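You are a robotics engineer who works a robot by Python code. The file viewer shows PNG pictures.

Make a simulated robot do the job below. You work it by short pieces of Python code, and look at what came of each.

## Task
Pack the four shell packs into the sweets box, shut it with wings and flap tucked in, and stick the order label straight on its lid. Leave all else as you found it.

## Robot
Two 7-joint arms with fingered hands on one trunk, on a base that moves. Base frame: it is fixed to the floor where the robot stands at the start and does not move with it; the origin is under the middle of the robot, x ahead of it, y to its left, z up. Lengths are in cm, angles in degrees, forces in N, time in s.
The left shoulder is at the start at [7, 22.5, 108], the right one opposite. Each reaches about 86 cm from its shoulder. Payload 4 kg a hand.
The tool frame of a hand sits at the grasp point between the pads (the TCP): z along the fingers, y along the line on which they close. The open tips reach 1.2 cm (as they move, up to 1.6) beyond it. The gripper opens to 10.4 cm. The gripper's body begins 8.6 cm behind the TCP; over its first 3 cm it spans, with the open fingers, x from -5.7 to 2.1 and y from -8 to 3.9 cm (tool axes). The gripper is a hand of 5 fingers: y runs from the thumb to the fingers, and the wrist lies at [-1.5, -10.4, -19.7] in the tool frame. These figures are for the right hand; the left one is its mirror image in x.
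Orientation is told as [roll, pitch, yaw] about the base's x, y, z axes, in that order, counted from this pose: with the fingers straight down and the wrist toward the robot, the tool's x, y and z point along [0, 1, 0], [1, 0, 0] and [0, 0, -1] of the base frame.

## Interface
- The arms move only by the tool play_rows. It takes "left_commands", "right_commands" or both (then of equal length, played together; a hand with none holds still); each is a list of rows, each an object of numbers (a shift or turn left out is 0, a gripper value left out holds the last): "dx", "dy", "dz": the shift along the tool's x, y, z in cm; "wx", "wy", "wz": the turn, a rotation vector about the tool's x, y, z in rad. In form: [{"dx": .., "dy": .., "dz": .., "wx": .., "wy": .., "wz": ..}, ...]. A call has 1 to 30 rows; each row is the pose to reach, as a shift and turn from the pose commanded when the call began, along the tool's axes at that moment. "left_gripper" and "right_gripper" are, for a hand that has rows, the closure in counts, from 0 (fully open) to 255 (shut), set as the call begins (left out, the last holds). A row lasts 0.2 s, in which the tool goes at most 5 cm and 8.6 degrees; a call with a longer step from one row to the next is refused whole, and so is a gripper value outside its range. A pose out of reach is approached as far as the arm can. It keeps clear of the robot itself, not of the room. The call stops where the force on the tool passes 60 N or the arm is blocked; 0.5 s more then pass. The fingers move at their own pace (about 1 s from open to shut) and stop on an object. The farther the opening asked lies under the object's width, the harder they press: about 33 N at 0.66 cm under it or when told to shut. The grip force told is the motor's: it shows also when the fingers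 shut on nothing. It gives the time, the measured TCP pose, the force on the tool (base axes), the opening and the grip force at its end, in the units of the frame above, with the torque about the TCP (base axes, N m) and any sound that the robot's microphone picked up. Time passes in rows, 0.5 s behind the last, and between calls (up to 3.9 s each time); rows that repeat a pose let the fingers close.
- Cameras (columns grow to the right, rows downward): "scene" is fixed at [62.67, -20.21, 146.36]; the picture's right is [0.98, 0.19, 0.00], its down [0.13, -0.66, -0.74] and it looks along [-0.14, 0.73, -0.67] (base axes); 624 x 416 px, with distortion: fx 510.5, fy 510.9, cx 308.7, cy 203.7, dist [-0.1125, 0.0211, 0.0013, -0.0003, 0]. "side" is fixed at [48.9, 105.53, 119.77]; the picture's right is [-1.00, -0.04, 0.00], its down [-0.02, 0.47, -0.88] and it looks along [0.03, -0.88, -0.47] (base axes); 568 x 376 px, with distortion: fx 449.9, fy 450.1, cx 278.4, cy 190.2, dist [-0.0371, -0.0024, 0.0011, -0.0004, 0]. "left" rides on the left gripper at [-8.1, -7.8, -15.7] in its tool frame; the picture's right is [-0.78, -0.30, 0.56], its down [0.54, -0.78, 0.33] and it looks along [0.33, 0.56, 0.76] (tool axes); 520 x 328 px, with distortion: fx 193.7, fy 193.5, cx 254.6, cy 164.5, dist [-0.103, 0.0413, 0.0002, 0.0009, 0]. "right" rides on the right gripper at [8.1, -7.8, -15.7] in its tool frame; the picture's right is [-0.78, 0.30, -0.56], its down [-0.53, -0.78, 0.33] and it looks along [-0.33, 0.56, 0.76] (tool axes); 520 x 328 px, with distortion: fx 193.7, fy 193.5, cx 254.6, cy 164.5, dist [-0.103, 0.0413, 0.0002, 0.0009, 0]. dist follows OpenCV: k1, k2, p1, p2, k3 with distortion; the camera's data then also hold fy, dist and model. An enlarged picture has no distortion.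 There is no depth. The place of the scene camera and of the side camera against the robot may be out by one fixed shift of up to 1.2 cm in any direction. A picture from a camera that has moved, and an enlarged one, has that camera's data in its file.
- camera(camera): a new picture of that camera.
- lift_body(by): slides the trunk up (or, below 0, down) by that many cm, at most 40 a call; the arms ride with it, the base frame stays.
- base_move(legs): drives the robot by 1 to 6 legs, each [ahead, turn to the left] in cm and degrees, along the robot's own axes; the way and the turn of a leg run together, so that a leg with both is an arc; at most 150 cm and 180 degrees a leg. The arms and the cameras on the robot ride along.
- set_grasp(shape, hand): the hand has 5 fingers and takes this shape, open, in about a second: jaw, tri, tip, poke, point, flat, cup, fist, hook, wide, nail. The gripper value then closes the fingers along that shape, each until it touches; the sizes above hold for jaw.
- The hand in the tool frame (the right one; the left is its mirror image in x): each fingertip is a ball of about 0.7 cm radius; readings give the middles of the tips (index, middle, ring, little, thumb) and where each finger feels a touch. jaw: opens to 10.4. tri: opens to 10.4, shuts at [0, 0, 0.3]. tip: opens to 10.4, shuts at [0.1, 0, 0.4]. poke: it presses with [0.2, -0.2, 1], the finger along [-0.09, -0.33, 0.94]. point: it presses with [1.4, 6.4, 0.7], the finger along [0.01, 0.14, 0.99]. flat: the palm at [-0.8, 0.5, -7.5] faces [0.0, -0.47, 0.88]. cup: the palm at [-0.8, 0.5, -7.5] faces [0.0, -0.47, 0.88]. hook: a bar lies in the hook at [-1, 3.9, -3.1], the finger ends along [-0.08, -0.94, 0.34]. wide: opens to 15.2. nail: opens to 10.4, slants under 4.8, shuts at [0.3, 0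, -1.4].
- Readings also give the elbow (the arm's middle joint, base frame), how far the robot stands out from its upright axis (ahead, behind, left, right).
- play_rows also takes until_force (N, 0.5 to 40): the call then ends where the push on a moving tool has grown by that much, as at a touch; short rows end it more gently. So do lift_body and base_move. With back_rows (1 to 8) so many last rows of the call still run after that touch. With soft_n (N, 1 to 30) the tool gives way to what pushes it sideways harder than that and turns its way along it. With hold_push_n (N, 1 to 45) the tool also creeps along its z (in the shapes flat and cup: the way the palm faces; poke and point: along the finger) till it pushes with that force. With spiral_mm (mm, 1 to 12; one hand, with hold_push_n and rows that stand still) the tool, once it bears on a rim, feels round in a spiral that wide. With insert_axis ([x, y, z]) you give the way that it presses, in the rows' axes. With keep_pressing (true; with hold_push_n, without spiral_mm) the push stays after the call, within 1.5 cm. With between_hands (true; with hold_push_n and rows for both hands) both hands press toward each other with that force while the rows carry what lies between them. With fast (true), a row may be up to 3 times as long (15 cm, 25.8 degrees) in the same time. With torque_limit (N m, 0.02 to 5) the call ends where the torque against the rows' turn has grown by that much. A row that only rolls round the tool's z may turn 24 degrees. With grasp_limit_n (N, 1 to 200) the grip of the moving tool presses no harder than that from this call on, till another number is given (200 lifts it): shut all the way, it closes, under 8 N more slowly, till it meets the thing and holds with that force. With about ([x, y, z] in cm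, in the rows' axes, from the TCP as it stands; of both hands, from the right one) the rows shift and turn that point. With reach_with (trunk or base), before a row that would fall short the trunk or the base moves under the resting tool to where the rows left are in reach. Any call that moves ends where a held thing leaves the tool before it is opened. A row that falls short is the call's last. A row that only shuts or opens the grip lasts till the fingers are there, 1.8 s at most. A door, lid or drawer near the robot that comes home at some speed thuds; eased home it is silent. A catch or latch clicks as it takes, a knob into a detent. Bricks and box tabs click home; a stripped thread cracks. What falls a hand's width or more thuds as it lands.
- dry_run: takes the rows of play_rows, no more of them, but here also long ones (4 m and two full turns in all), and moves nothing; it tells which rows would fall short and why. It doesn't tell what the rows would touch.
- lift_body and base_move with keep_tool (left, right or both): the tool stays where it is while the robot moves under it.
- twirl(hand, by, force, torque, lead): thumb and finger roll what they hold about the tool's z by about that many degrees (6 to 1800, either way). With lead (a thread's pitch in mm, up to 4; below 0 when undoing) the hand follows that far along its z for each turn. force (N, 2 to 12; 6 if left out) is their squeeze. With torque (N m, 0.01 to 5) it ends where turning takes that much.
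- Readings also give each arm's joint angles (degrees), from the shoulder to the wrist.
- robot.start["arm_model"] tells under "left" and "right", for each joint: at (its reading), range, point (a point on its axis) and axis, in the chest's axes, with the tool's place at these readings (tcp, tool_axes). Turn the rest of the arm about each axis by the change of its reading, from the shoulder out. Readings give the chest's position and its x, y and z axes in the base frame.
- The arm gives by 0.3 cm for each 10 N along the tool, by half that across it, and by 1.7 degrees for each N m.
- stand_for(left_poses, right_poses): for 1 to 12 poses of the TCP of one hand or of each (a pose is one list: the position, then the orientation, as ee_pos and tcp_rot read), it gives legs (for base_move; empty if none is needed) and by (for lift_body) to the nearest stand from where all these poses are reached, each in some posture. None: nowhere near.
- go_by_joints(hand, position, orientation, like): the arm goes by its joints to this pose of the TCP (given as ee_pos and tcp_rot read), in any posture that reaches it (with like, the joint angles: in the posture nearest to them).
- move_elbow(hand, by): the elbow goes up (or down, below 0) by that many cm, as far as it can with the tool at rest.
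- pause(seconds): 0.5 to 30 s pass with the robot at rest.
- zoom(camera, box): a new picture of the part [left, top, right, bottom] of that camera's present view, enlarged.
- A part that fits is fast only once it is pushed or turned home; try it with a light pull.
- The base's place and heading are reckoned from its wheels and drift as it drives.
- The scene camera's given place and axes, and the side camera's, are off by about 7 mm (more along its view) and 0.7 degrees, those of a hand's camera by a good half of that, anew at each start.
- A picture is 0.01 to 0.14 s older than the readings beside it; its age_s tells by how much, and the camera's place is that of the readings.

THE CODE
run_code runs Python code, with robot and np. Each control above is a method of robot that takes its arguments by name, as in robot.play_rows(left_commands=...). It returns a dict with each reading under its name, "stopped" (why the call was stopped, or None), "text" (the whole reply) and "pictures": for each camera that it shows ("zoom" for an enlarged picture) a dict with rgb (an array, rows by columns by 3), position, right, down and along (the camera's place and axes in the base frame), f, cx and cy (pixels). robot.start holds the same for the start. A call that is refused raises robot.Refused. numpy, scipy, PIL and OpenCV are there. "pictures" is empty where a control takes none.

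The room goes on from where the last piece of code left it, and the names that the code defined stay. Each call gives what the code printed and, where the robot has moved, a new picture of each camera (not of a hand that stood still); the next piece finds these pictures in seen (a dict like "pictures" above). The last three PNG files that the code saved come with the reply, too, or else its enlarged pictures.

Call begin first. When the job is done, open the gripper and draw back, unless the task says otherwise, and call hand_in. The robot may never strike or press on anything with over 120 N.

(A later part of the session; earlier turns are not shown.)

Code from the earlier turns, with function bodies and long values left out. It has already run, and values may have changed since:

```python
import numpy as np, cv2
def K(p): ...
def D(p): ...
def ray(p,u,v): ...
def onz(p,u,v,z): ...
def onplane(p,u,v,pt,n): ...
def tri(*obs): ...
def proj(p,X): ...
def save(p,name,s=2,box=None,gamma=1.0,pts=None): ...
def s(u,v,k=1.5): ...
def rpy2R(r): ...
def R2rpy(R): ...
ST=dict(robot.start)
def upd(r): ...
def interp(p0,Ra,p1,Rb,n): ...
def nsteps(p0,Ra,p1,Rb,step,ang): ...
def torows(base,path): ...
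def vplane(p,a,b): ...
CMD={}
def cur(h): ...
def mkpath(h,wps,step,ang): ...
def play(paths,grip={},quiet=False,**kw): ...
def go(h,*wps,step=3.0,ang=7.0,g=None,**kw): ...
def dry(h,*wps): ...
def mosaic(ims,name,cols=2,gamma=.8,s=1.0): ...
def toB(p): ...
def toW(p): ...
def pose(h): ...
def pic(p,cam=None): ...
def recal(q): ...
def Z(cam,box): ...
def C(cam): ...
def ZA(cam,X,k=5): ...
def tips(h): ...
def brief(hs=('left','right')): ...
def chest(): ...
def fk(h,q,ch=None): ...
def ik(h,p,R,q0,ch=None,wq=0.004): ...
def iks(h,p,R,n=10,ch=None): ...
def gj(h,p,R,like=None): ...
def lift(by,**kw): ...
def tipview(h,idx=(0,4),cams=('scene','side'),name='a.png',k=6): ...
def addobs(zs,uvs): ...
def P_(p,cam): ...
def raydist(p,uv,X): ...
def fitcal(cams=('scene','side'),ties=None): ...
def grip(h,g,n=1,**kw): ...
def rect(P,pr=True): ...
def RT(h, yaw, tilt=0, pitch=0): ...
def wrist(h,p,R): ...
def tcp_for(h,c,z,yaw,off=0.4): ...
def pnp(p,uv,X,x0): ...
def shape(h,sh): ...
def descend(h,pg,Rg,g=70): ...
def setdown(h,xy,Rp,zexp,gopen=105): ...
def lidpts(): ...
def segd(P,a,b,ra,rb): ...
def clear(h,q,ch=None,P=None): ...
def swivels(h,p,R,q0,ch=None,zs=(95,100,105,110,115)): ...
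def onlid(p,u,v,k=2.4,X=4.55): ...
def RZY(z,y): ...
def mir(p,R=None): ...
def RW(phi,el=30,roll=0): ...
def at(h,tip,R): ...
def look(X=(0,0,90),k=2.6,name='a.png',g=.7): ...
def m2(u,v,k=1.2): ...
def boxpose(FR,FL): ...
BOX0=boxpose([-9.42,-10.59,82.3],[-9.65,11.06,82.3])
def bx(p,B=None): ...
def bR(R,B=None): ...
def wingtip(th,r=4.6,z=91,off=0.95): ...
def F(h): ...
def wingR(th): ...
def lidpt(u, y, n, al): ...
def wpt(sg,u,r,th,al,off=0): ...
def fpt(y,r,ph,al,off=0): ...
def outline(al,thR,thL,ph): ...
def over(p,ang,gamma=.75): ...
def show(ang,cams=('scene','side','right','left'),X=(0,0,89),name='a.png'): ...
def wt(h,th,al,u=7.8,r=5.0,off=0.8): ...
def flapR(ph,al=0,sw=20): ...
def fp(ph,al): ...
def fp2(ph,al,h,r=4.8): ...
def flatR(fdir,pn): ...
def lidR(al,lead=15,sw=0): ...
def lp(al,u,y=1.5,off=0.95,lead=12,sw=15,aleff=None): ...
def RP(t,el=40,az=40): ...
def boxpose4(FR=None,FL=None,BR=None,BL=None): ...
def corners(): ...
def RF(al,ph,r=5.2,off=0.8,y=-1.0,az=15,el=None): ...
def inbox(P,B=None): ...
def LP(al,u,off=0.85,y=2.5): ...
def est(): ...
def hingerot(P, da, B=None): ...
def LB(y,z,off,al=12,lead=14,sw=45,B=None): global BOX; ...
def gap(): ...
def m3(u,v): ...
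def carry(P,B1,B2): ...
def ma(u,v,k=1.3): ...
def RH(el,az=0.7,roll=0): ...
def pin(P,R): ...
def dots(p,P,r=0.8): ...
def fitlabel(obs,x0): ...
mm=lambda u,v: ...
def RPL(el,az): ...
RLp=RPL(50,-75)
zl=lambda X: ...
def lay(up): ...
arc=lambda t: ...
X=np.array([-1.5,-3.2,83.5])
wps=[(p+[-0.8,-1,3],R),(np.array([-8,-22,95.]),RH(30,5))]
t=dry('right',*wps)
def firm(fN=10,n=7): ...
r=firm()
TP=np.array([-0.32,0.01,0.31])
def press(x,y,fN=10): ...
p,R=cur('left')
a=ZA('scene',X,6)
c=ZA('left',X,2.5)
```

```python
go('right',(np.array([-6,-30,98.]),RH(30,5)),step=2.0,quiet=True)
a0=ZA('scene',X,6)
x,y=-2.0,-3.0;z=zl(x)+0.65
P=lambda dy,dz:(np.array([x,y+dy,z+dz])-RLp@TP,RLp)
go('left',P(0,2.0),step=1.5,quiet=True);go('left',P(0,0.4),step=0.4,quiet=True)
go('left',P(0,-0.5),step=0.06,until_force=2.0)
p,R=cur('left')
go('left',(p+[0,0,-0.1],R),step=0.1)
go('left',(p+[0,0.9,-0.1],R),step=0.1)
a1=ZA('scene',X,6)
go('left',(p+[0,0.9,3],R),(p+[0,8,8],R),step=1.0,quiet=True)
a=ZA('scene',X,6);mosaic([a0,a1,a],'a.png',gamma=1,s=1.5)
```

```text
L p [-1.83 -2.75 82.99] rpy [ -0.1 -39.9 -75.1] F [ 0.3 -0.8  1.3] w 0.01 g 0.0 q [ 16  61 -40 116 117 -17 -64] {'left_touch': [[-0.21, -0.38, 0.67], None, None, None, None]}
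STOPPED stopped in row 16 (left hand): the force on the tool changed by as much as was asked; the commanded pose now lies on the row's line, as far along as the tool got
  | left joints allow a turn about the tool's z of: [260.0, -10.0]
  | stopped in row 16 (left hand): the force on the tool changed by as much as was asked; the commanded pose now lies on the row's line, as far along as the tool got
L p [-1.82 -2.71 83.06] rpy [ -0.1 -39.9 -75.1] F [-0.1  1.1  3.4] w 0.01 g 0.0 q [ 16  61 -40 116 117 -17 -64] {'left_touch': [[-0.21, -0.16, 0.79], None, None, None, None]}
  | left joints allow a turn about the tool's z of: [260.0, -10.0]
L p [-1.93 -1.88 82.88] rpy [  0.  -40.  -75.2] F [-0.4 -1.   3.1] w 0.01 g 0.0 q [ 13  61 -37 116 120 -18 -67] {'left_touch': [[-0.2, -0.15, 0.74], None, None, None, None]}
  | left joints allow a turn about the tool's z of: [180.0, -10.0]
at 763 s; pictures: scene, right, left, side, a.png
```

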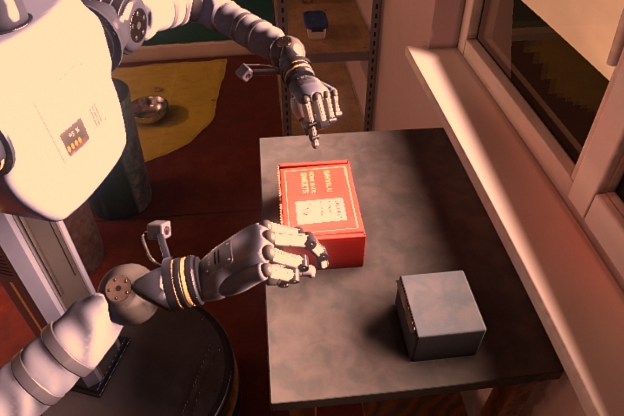

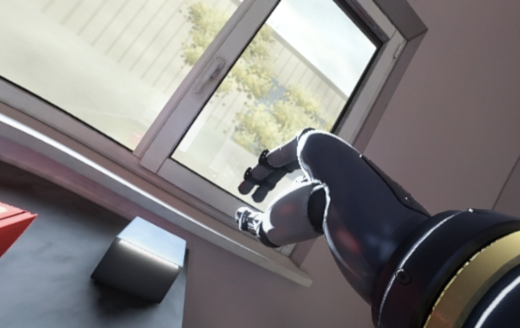

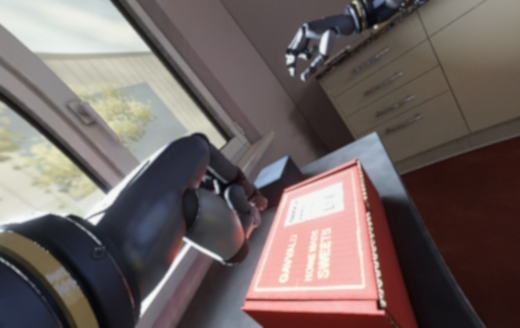

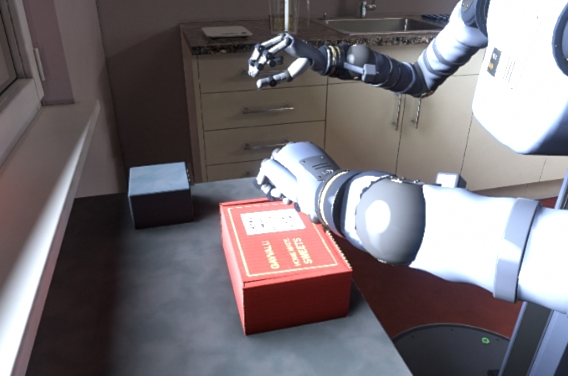

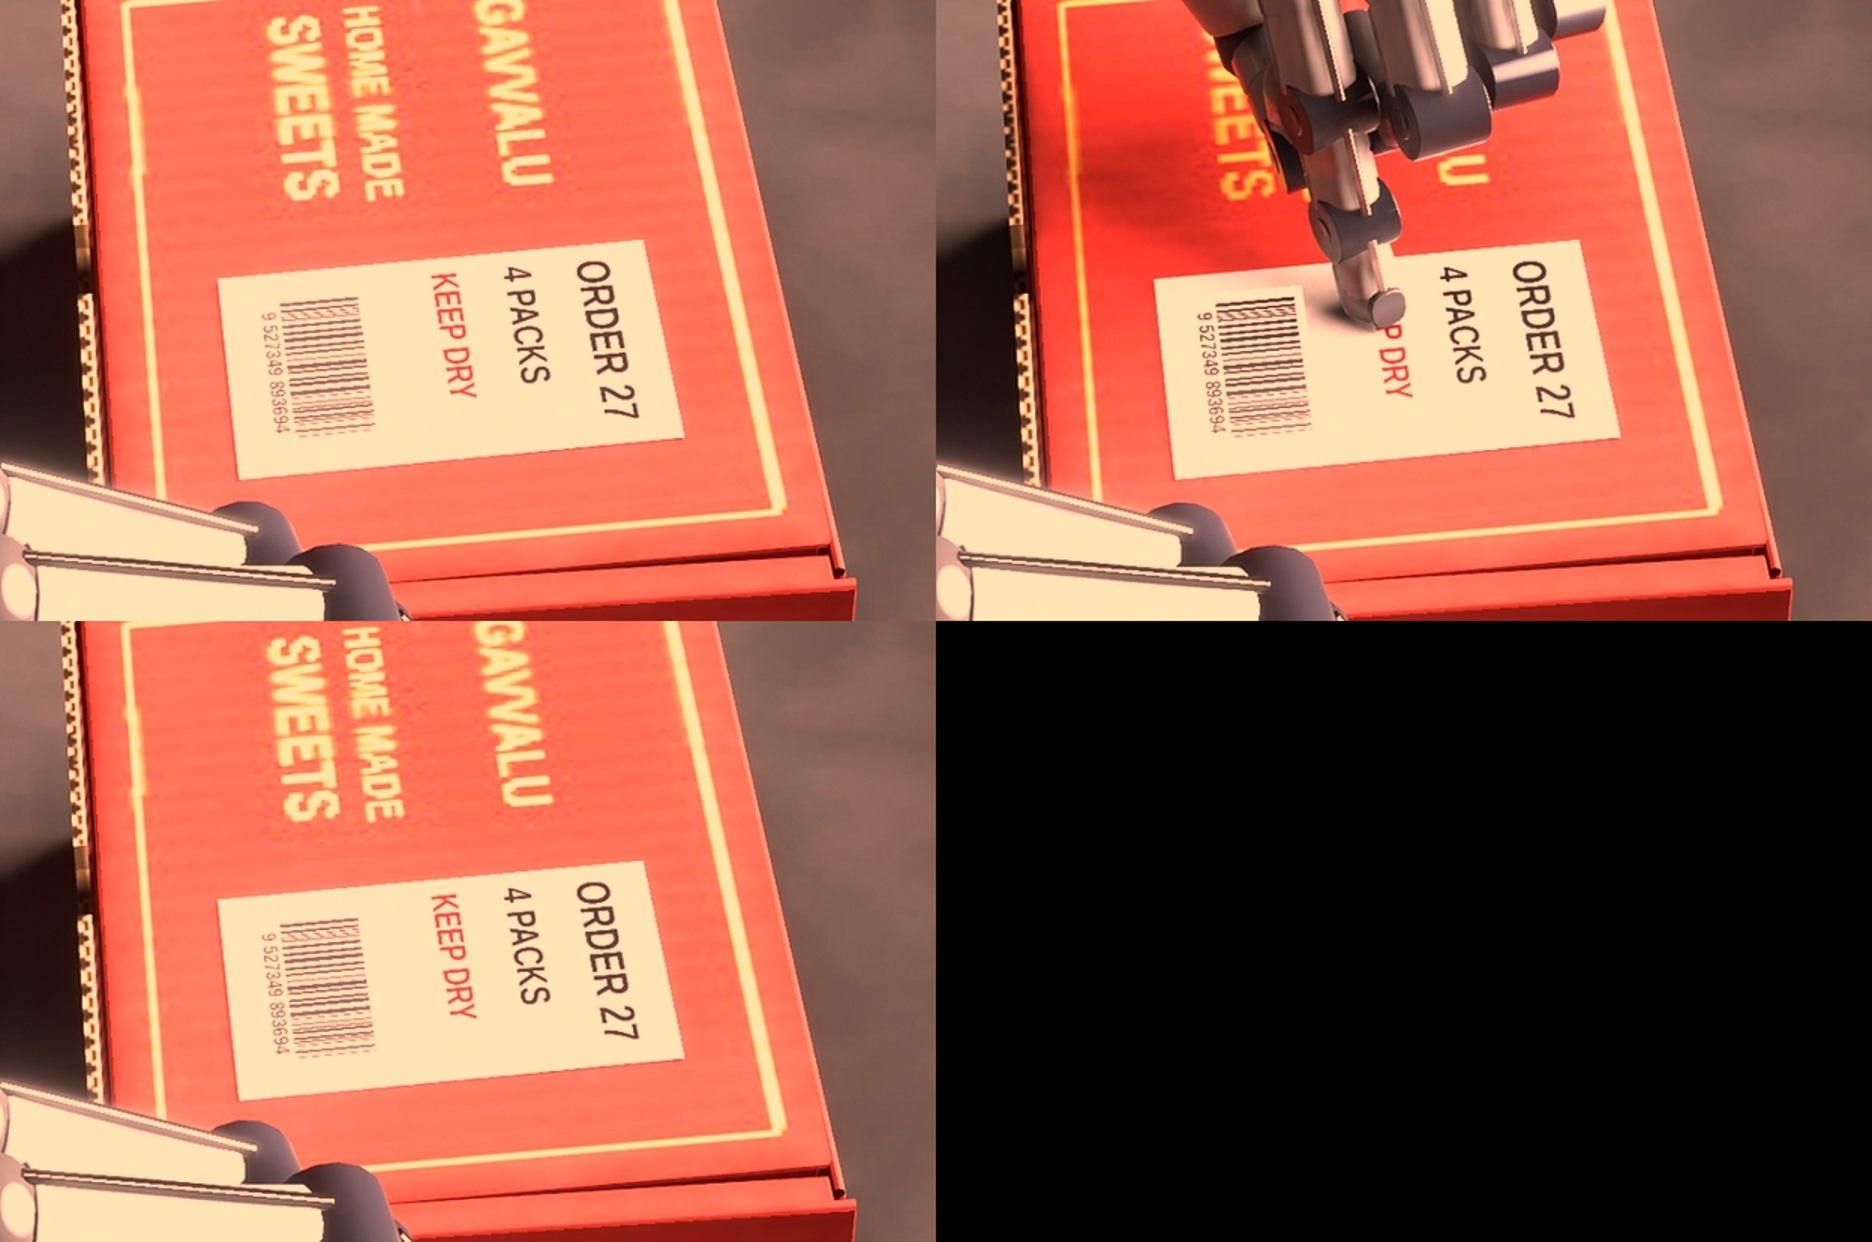

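```python
def stroke(x,fN=5,y0=-5.7,y1=-0.8):
    z=zl(x)+0.65
    P=lambda y,dz:(np.array([x,y,z+dz])-RLp@TP,RLp)
    go('left',P(y0,1.5),step=1.5,quiet=True);go('left',P(y0,0.35),step=0.5,quiet=True)
    go('left',P(y0,-0.4),step=0.12,until_force=2.5,quiet=True)
    firm(fN,3)
    p,R=cur('left')
    go('left',(p+[0,y1-y0,0],R),step=0.5,hold_push_n=fN,quiet=True)
    print(x,tips('left')[0].round(2),np.round(F('left'),1),ST['stopped'])
    p,R=cur('left');go('left',(p+[0,0,1.6],RLp),step=0.6,quiet=True)
stroke(-2.0)
a=ZA('scene',X,6);mosaic([a0,a],'a.png',gamma=1,s=1.2)
```

```text
-2.0 [-1.78 -1.54 82.62] [-0.8 -4.4 10.2] None
at 773 s; pictures: scene, left, side, a.png
```

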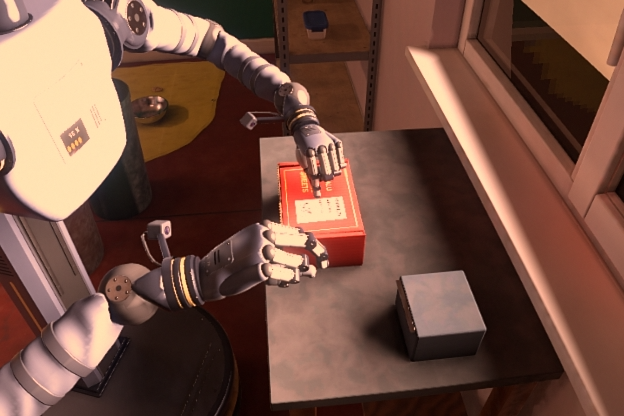

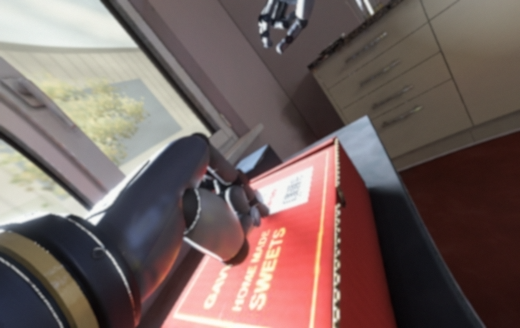

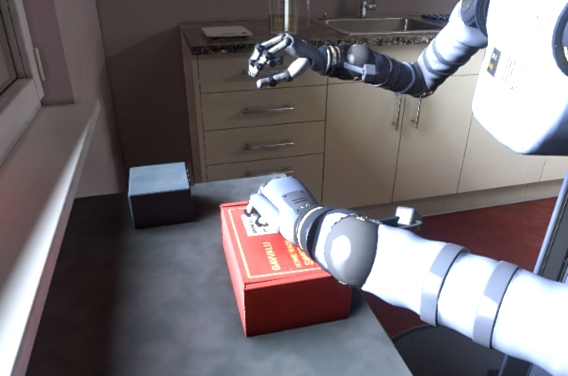

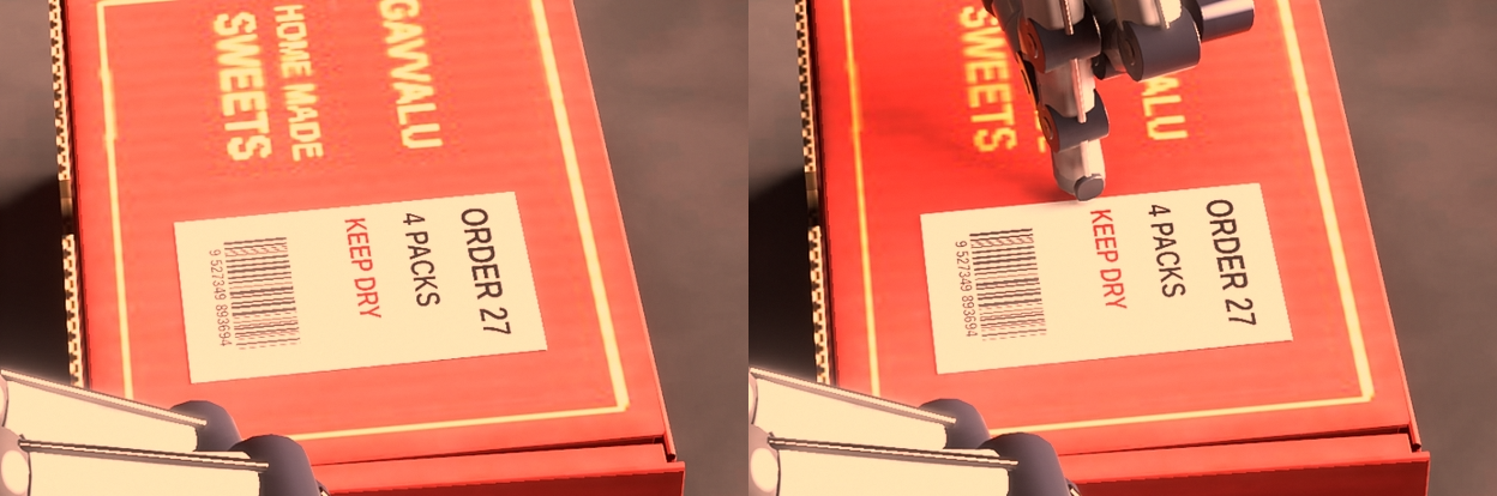

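```python
for x in (1.7,0.0,-4.0,-5.8): stroke(x,fN=2.5,y0=-5.2,y1=-0.5)
p,R=cur('left')
wl=[(p+[0,2,6],RLp),(np.array([-6,24,103.]),RLp)]
t=dry('left',*wl);print(t[:150])
if t.startswith('every'): go('left',*wl,step=2.5)
wr=[(np.array([-14,-42,102.]),RH(30,5))]
t=dry('right',*wr);print(t[:150])
if t.startswith('every'): go('right',*wr,step=2.5)
shape('left','jaw');shape('right','jaw');grip('left',0,n=5,quiet=True);grip('right',0,n=5,quiet=True)
upd(robot.pause(seconds=10));brief()
a=ZA('scene',(-2,0.5,80),4.0);b=ZA('side',(-2,0.5,79.5),2.7);c=ZA('left',(-2,0,80),2.2);mosaic([a,b,c],'a.png',gamma=1.0,s=1.5)
```

```text
1.7 [ 1.82 -0.95 82.57] [ 1.  -3.4  6. ] None
0.0 [ 0.14 -0.88 82.69] [-0.9 -3.5  8.5] None
-4.0 [-3.94 -0.73 82.78] [ 0.  -2.7  7.4] None
-5.8 [-5.62 -0.82 82.4 ] [ 0.6 -4.2 11.6] None
every row is in reach
left fingertips at the last pose, as now bent (base frame): [[37.6, 71.9, 102.4], [37.0, 75.2, 106.2], [38.0, 76.7, 106.6], [38.
L p [ -5.66  24.12 102.95] rpy [ -0.2 -39.8 -75. ] F [0.3 1.1 0.2] w 0.01 g 0.1 q [-43  59  64 115 140 -70 -59] {}
  | left joints allow a turn about the tool's z of: [140.0, -190.0]
every row is in reach
right fingertips at the last pose, as now bent (base frame): [[49.7, 7.1, 102.9], [50.3, 5.6, 102.9], [45.2, 1.8, 104.2], [45.1,
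R p [-14.11 -41.94 102.1 ] rpy [  0.1 -60.1   5.1] F [-0.7 -0.5  0.4] w 1.1 g 0.0 q [-34  64  26 137 -12  -8  78] {}
  | right joints allow a turn about the tool's z of: [20.0, -230.0]
L p [ -5.65  24.08 102.93] rpy [ -0.2 -39.8 -75. ] F [ 0.4  0.4 -0.1] w 9.71 g 0.2 q [-43  59  64 115 140 -70 -59] {}
R p [-14.09 -41.91 102.08] rpy [  0.1 -60.1   5. ] F [ 0.3 -0.2 -0.8] w 9.57 g 0.0 q [-34  64  26 137 -12  -8  78] {}
at 826 s; pictures: scene, right, left, side, a.png
```

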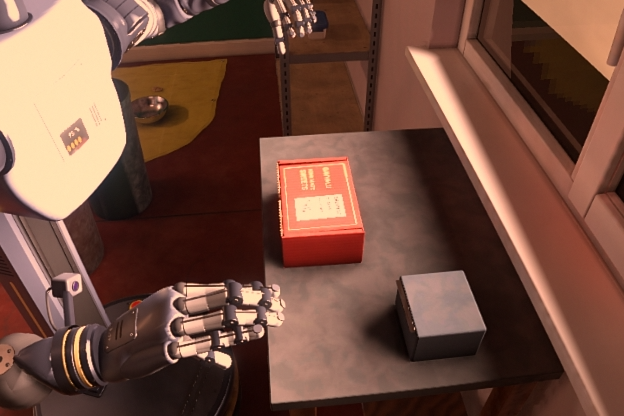

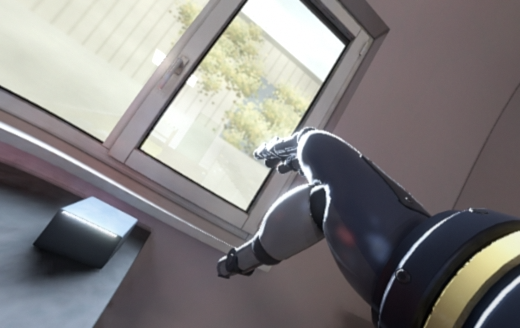

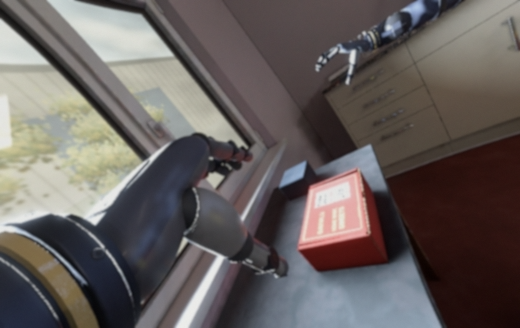

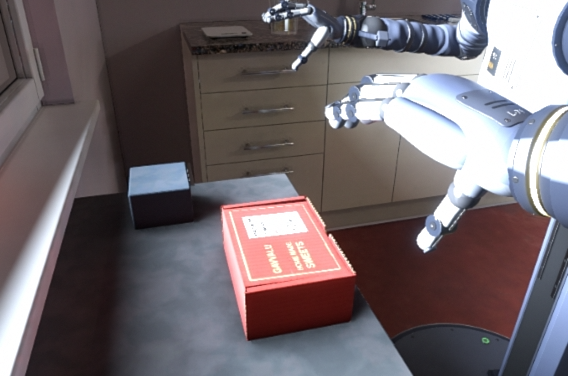

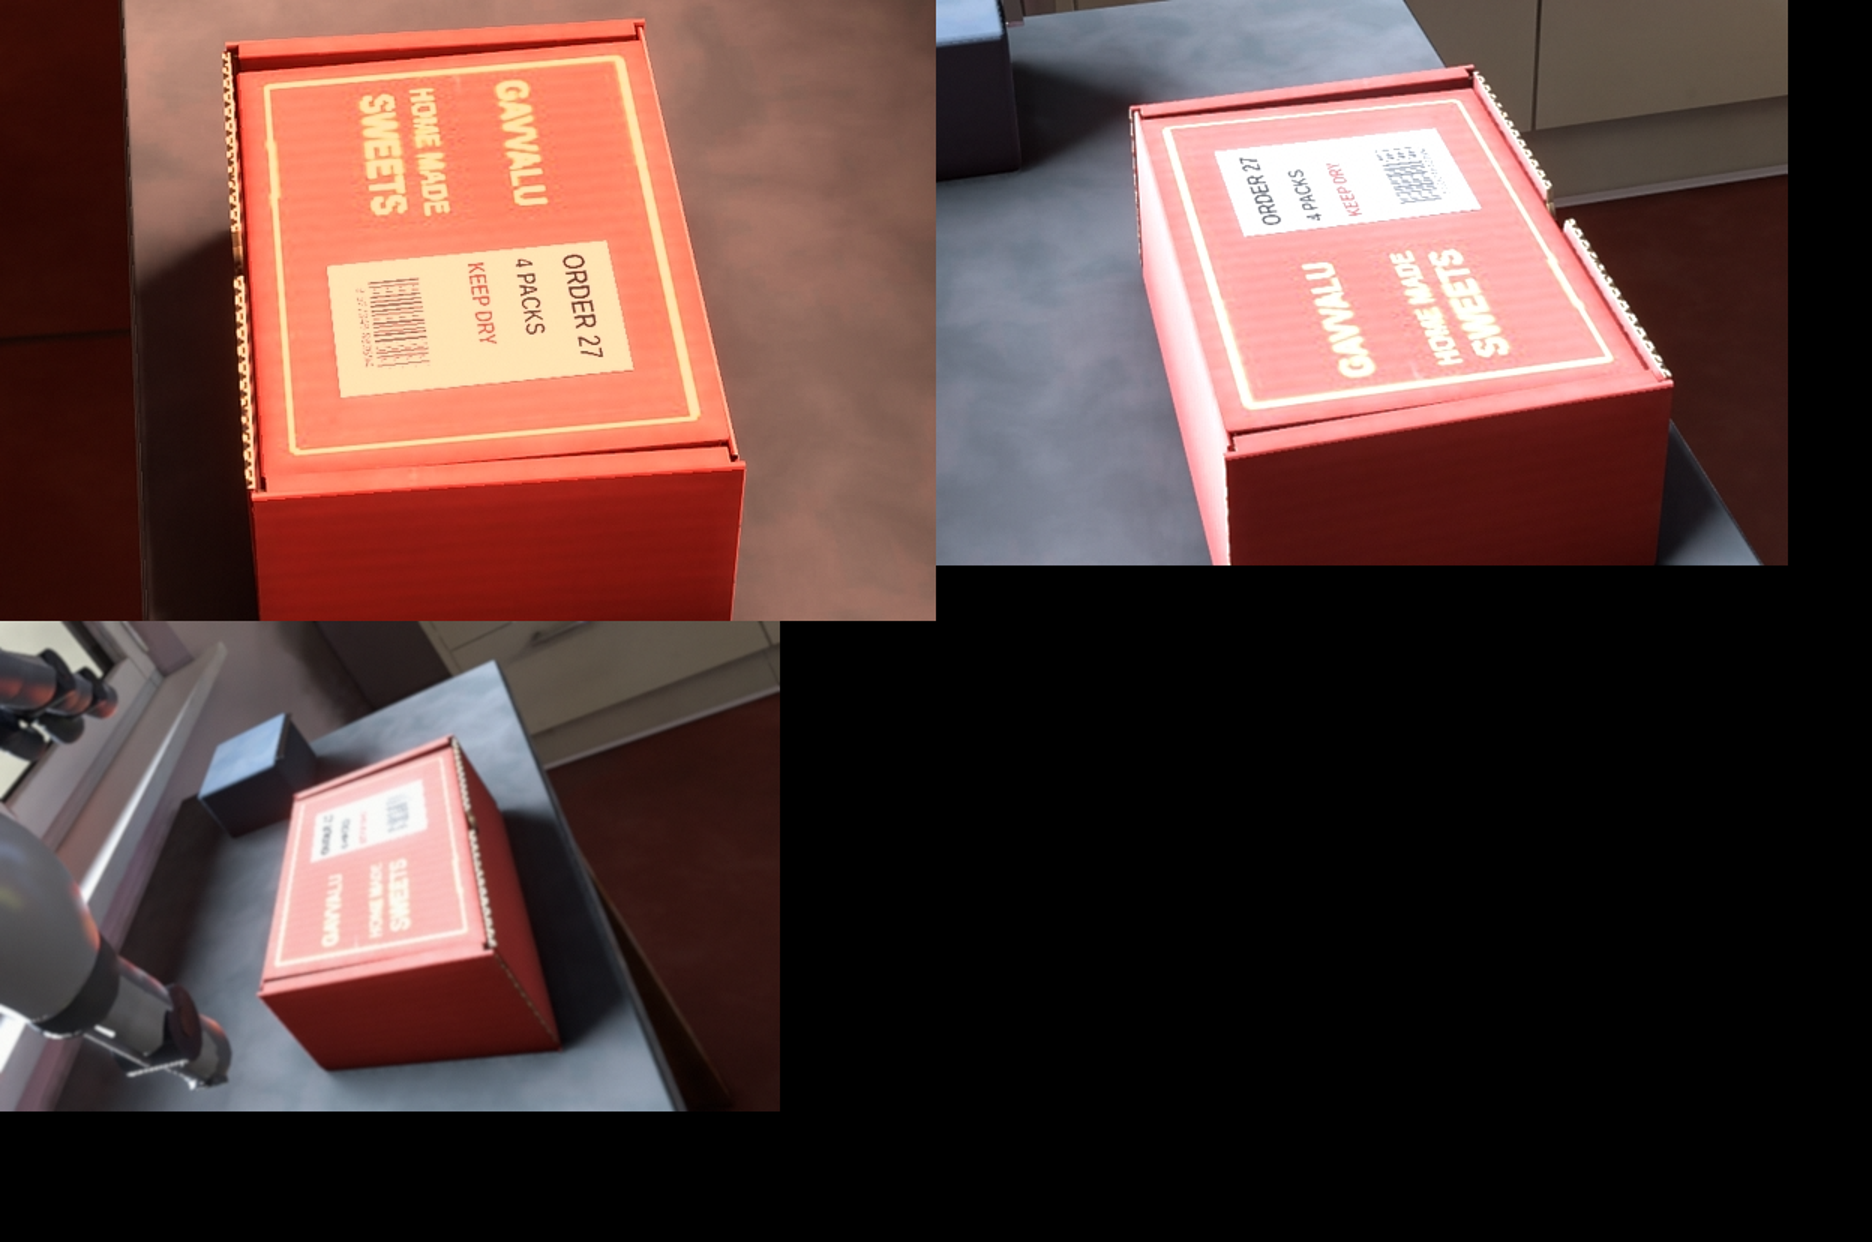

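```python
cL,QL=fitlabel([(a,'fL',mm(606,240)),(a,'fR',mm(634,369)),(a,'nR',mm(340,397)),(a,'nL',mm(327,266)),(b,'fL',mm(1242,236)),(b,'fR',mm(1215,151)),(b,'nR',mm(1437,128)),(b,'nL',mm(1481,209))],[-2,-3,82,0,0,0])
Q={'FL':((267,87),(1610,358)),'BL':((621,59),(1247,406)),'BR':((696,415),(1165,129)),'FR':((294,451),(1458,101))}
LC={k:tri((a,*mm(*u1)),(b,*mm(*u2)))[0] for k,(u1,u2) in Q.items()}
ex=LC['BL']+LC['BR']-LC['FL']-LC['FR'];ey=LC['FL']+LC['BL']-LC['FR']-LC['BR'];cl=sum(LC.values())/4
print('lid centre',cl.round(2),'yaw',np.degrees(np.arctan2(ex[1],ex[0])).round(2),np.degrees(np.arctan2(-ey[0],ey[1])).round(2),'slope',np.degrees(np.arctan2(ex[2],ex[0])).round(2),'start',BOX0)
mosaic([robot.start['pictures']['scene'],C('scene'),robot.start['pictures']['side'],C('side')],'a.png',gamma=.8,s=1.2)
```

```text
label c [-2.06 -2.28 82.26] roll,pitch,yaw [-0.5 -2.   0.2] rms 0.047
lid centre [-1.99  1.36 82.18] yaw -0.12 -0.21 slope 1.88 start (array([-2.39,  0.31]), np.float64(0.6086620583979396))
at 828 s; pictures: a.png
```

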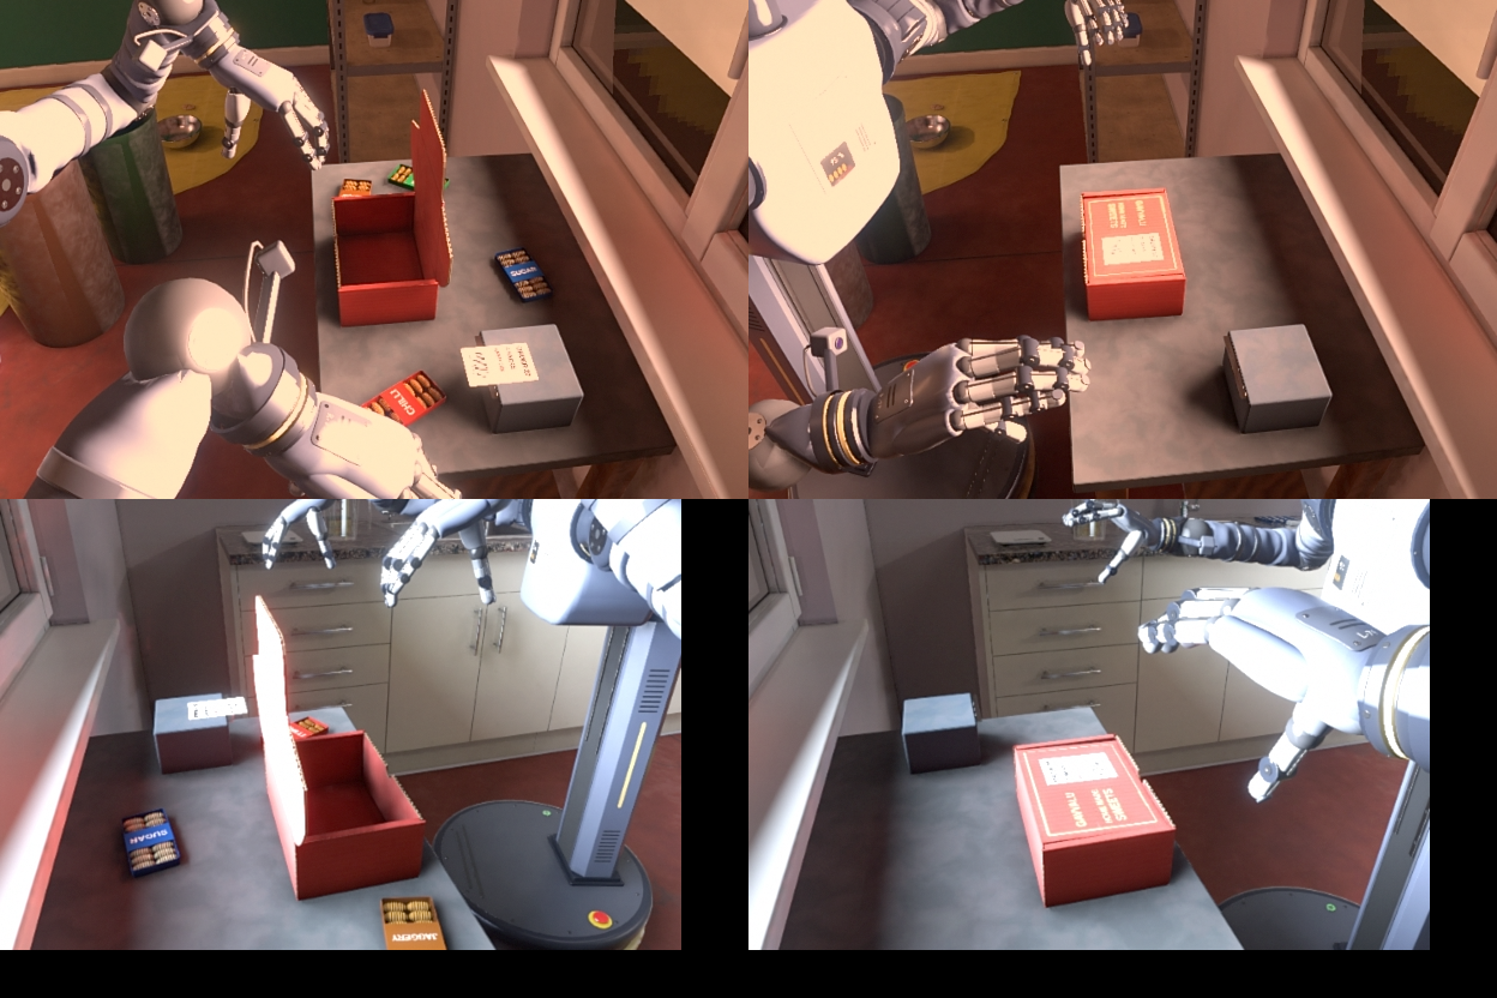

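Request:
hand_in()

```text
Handed in.
```

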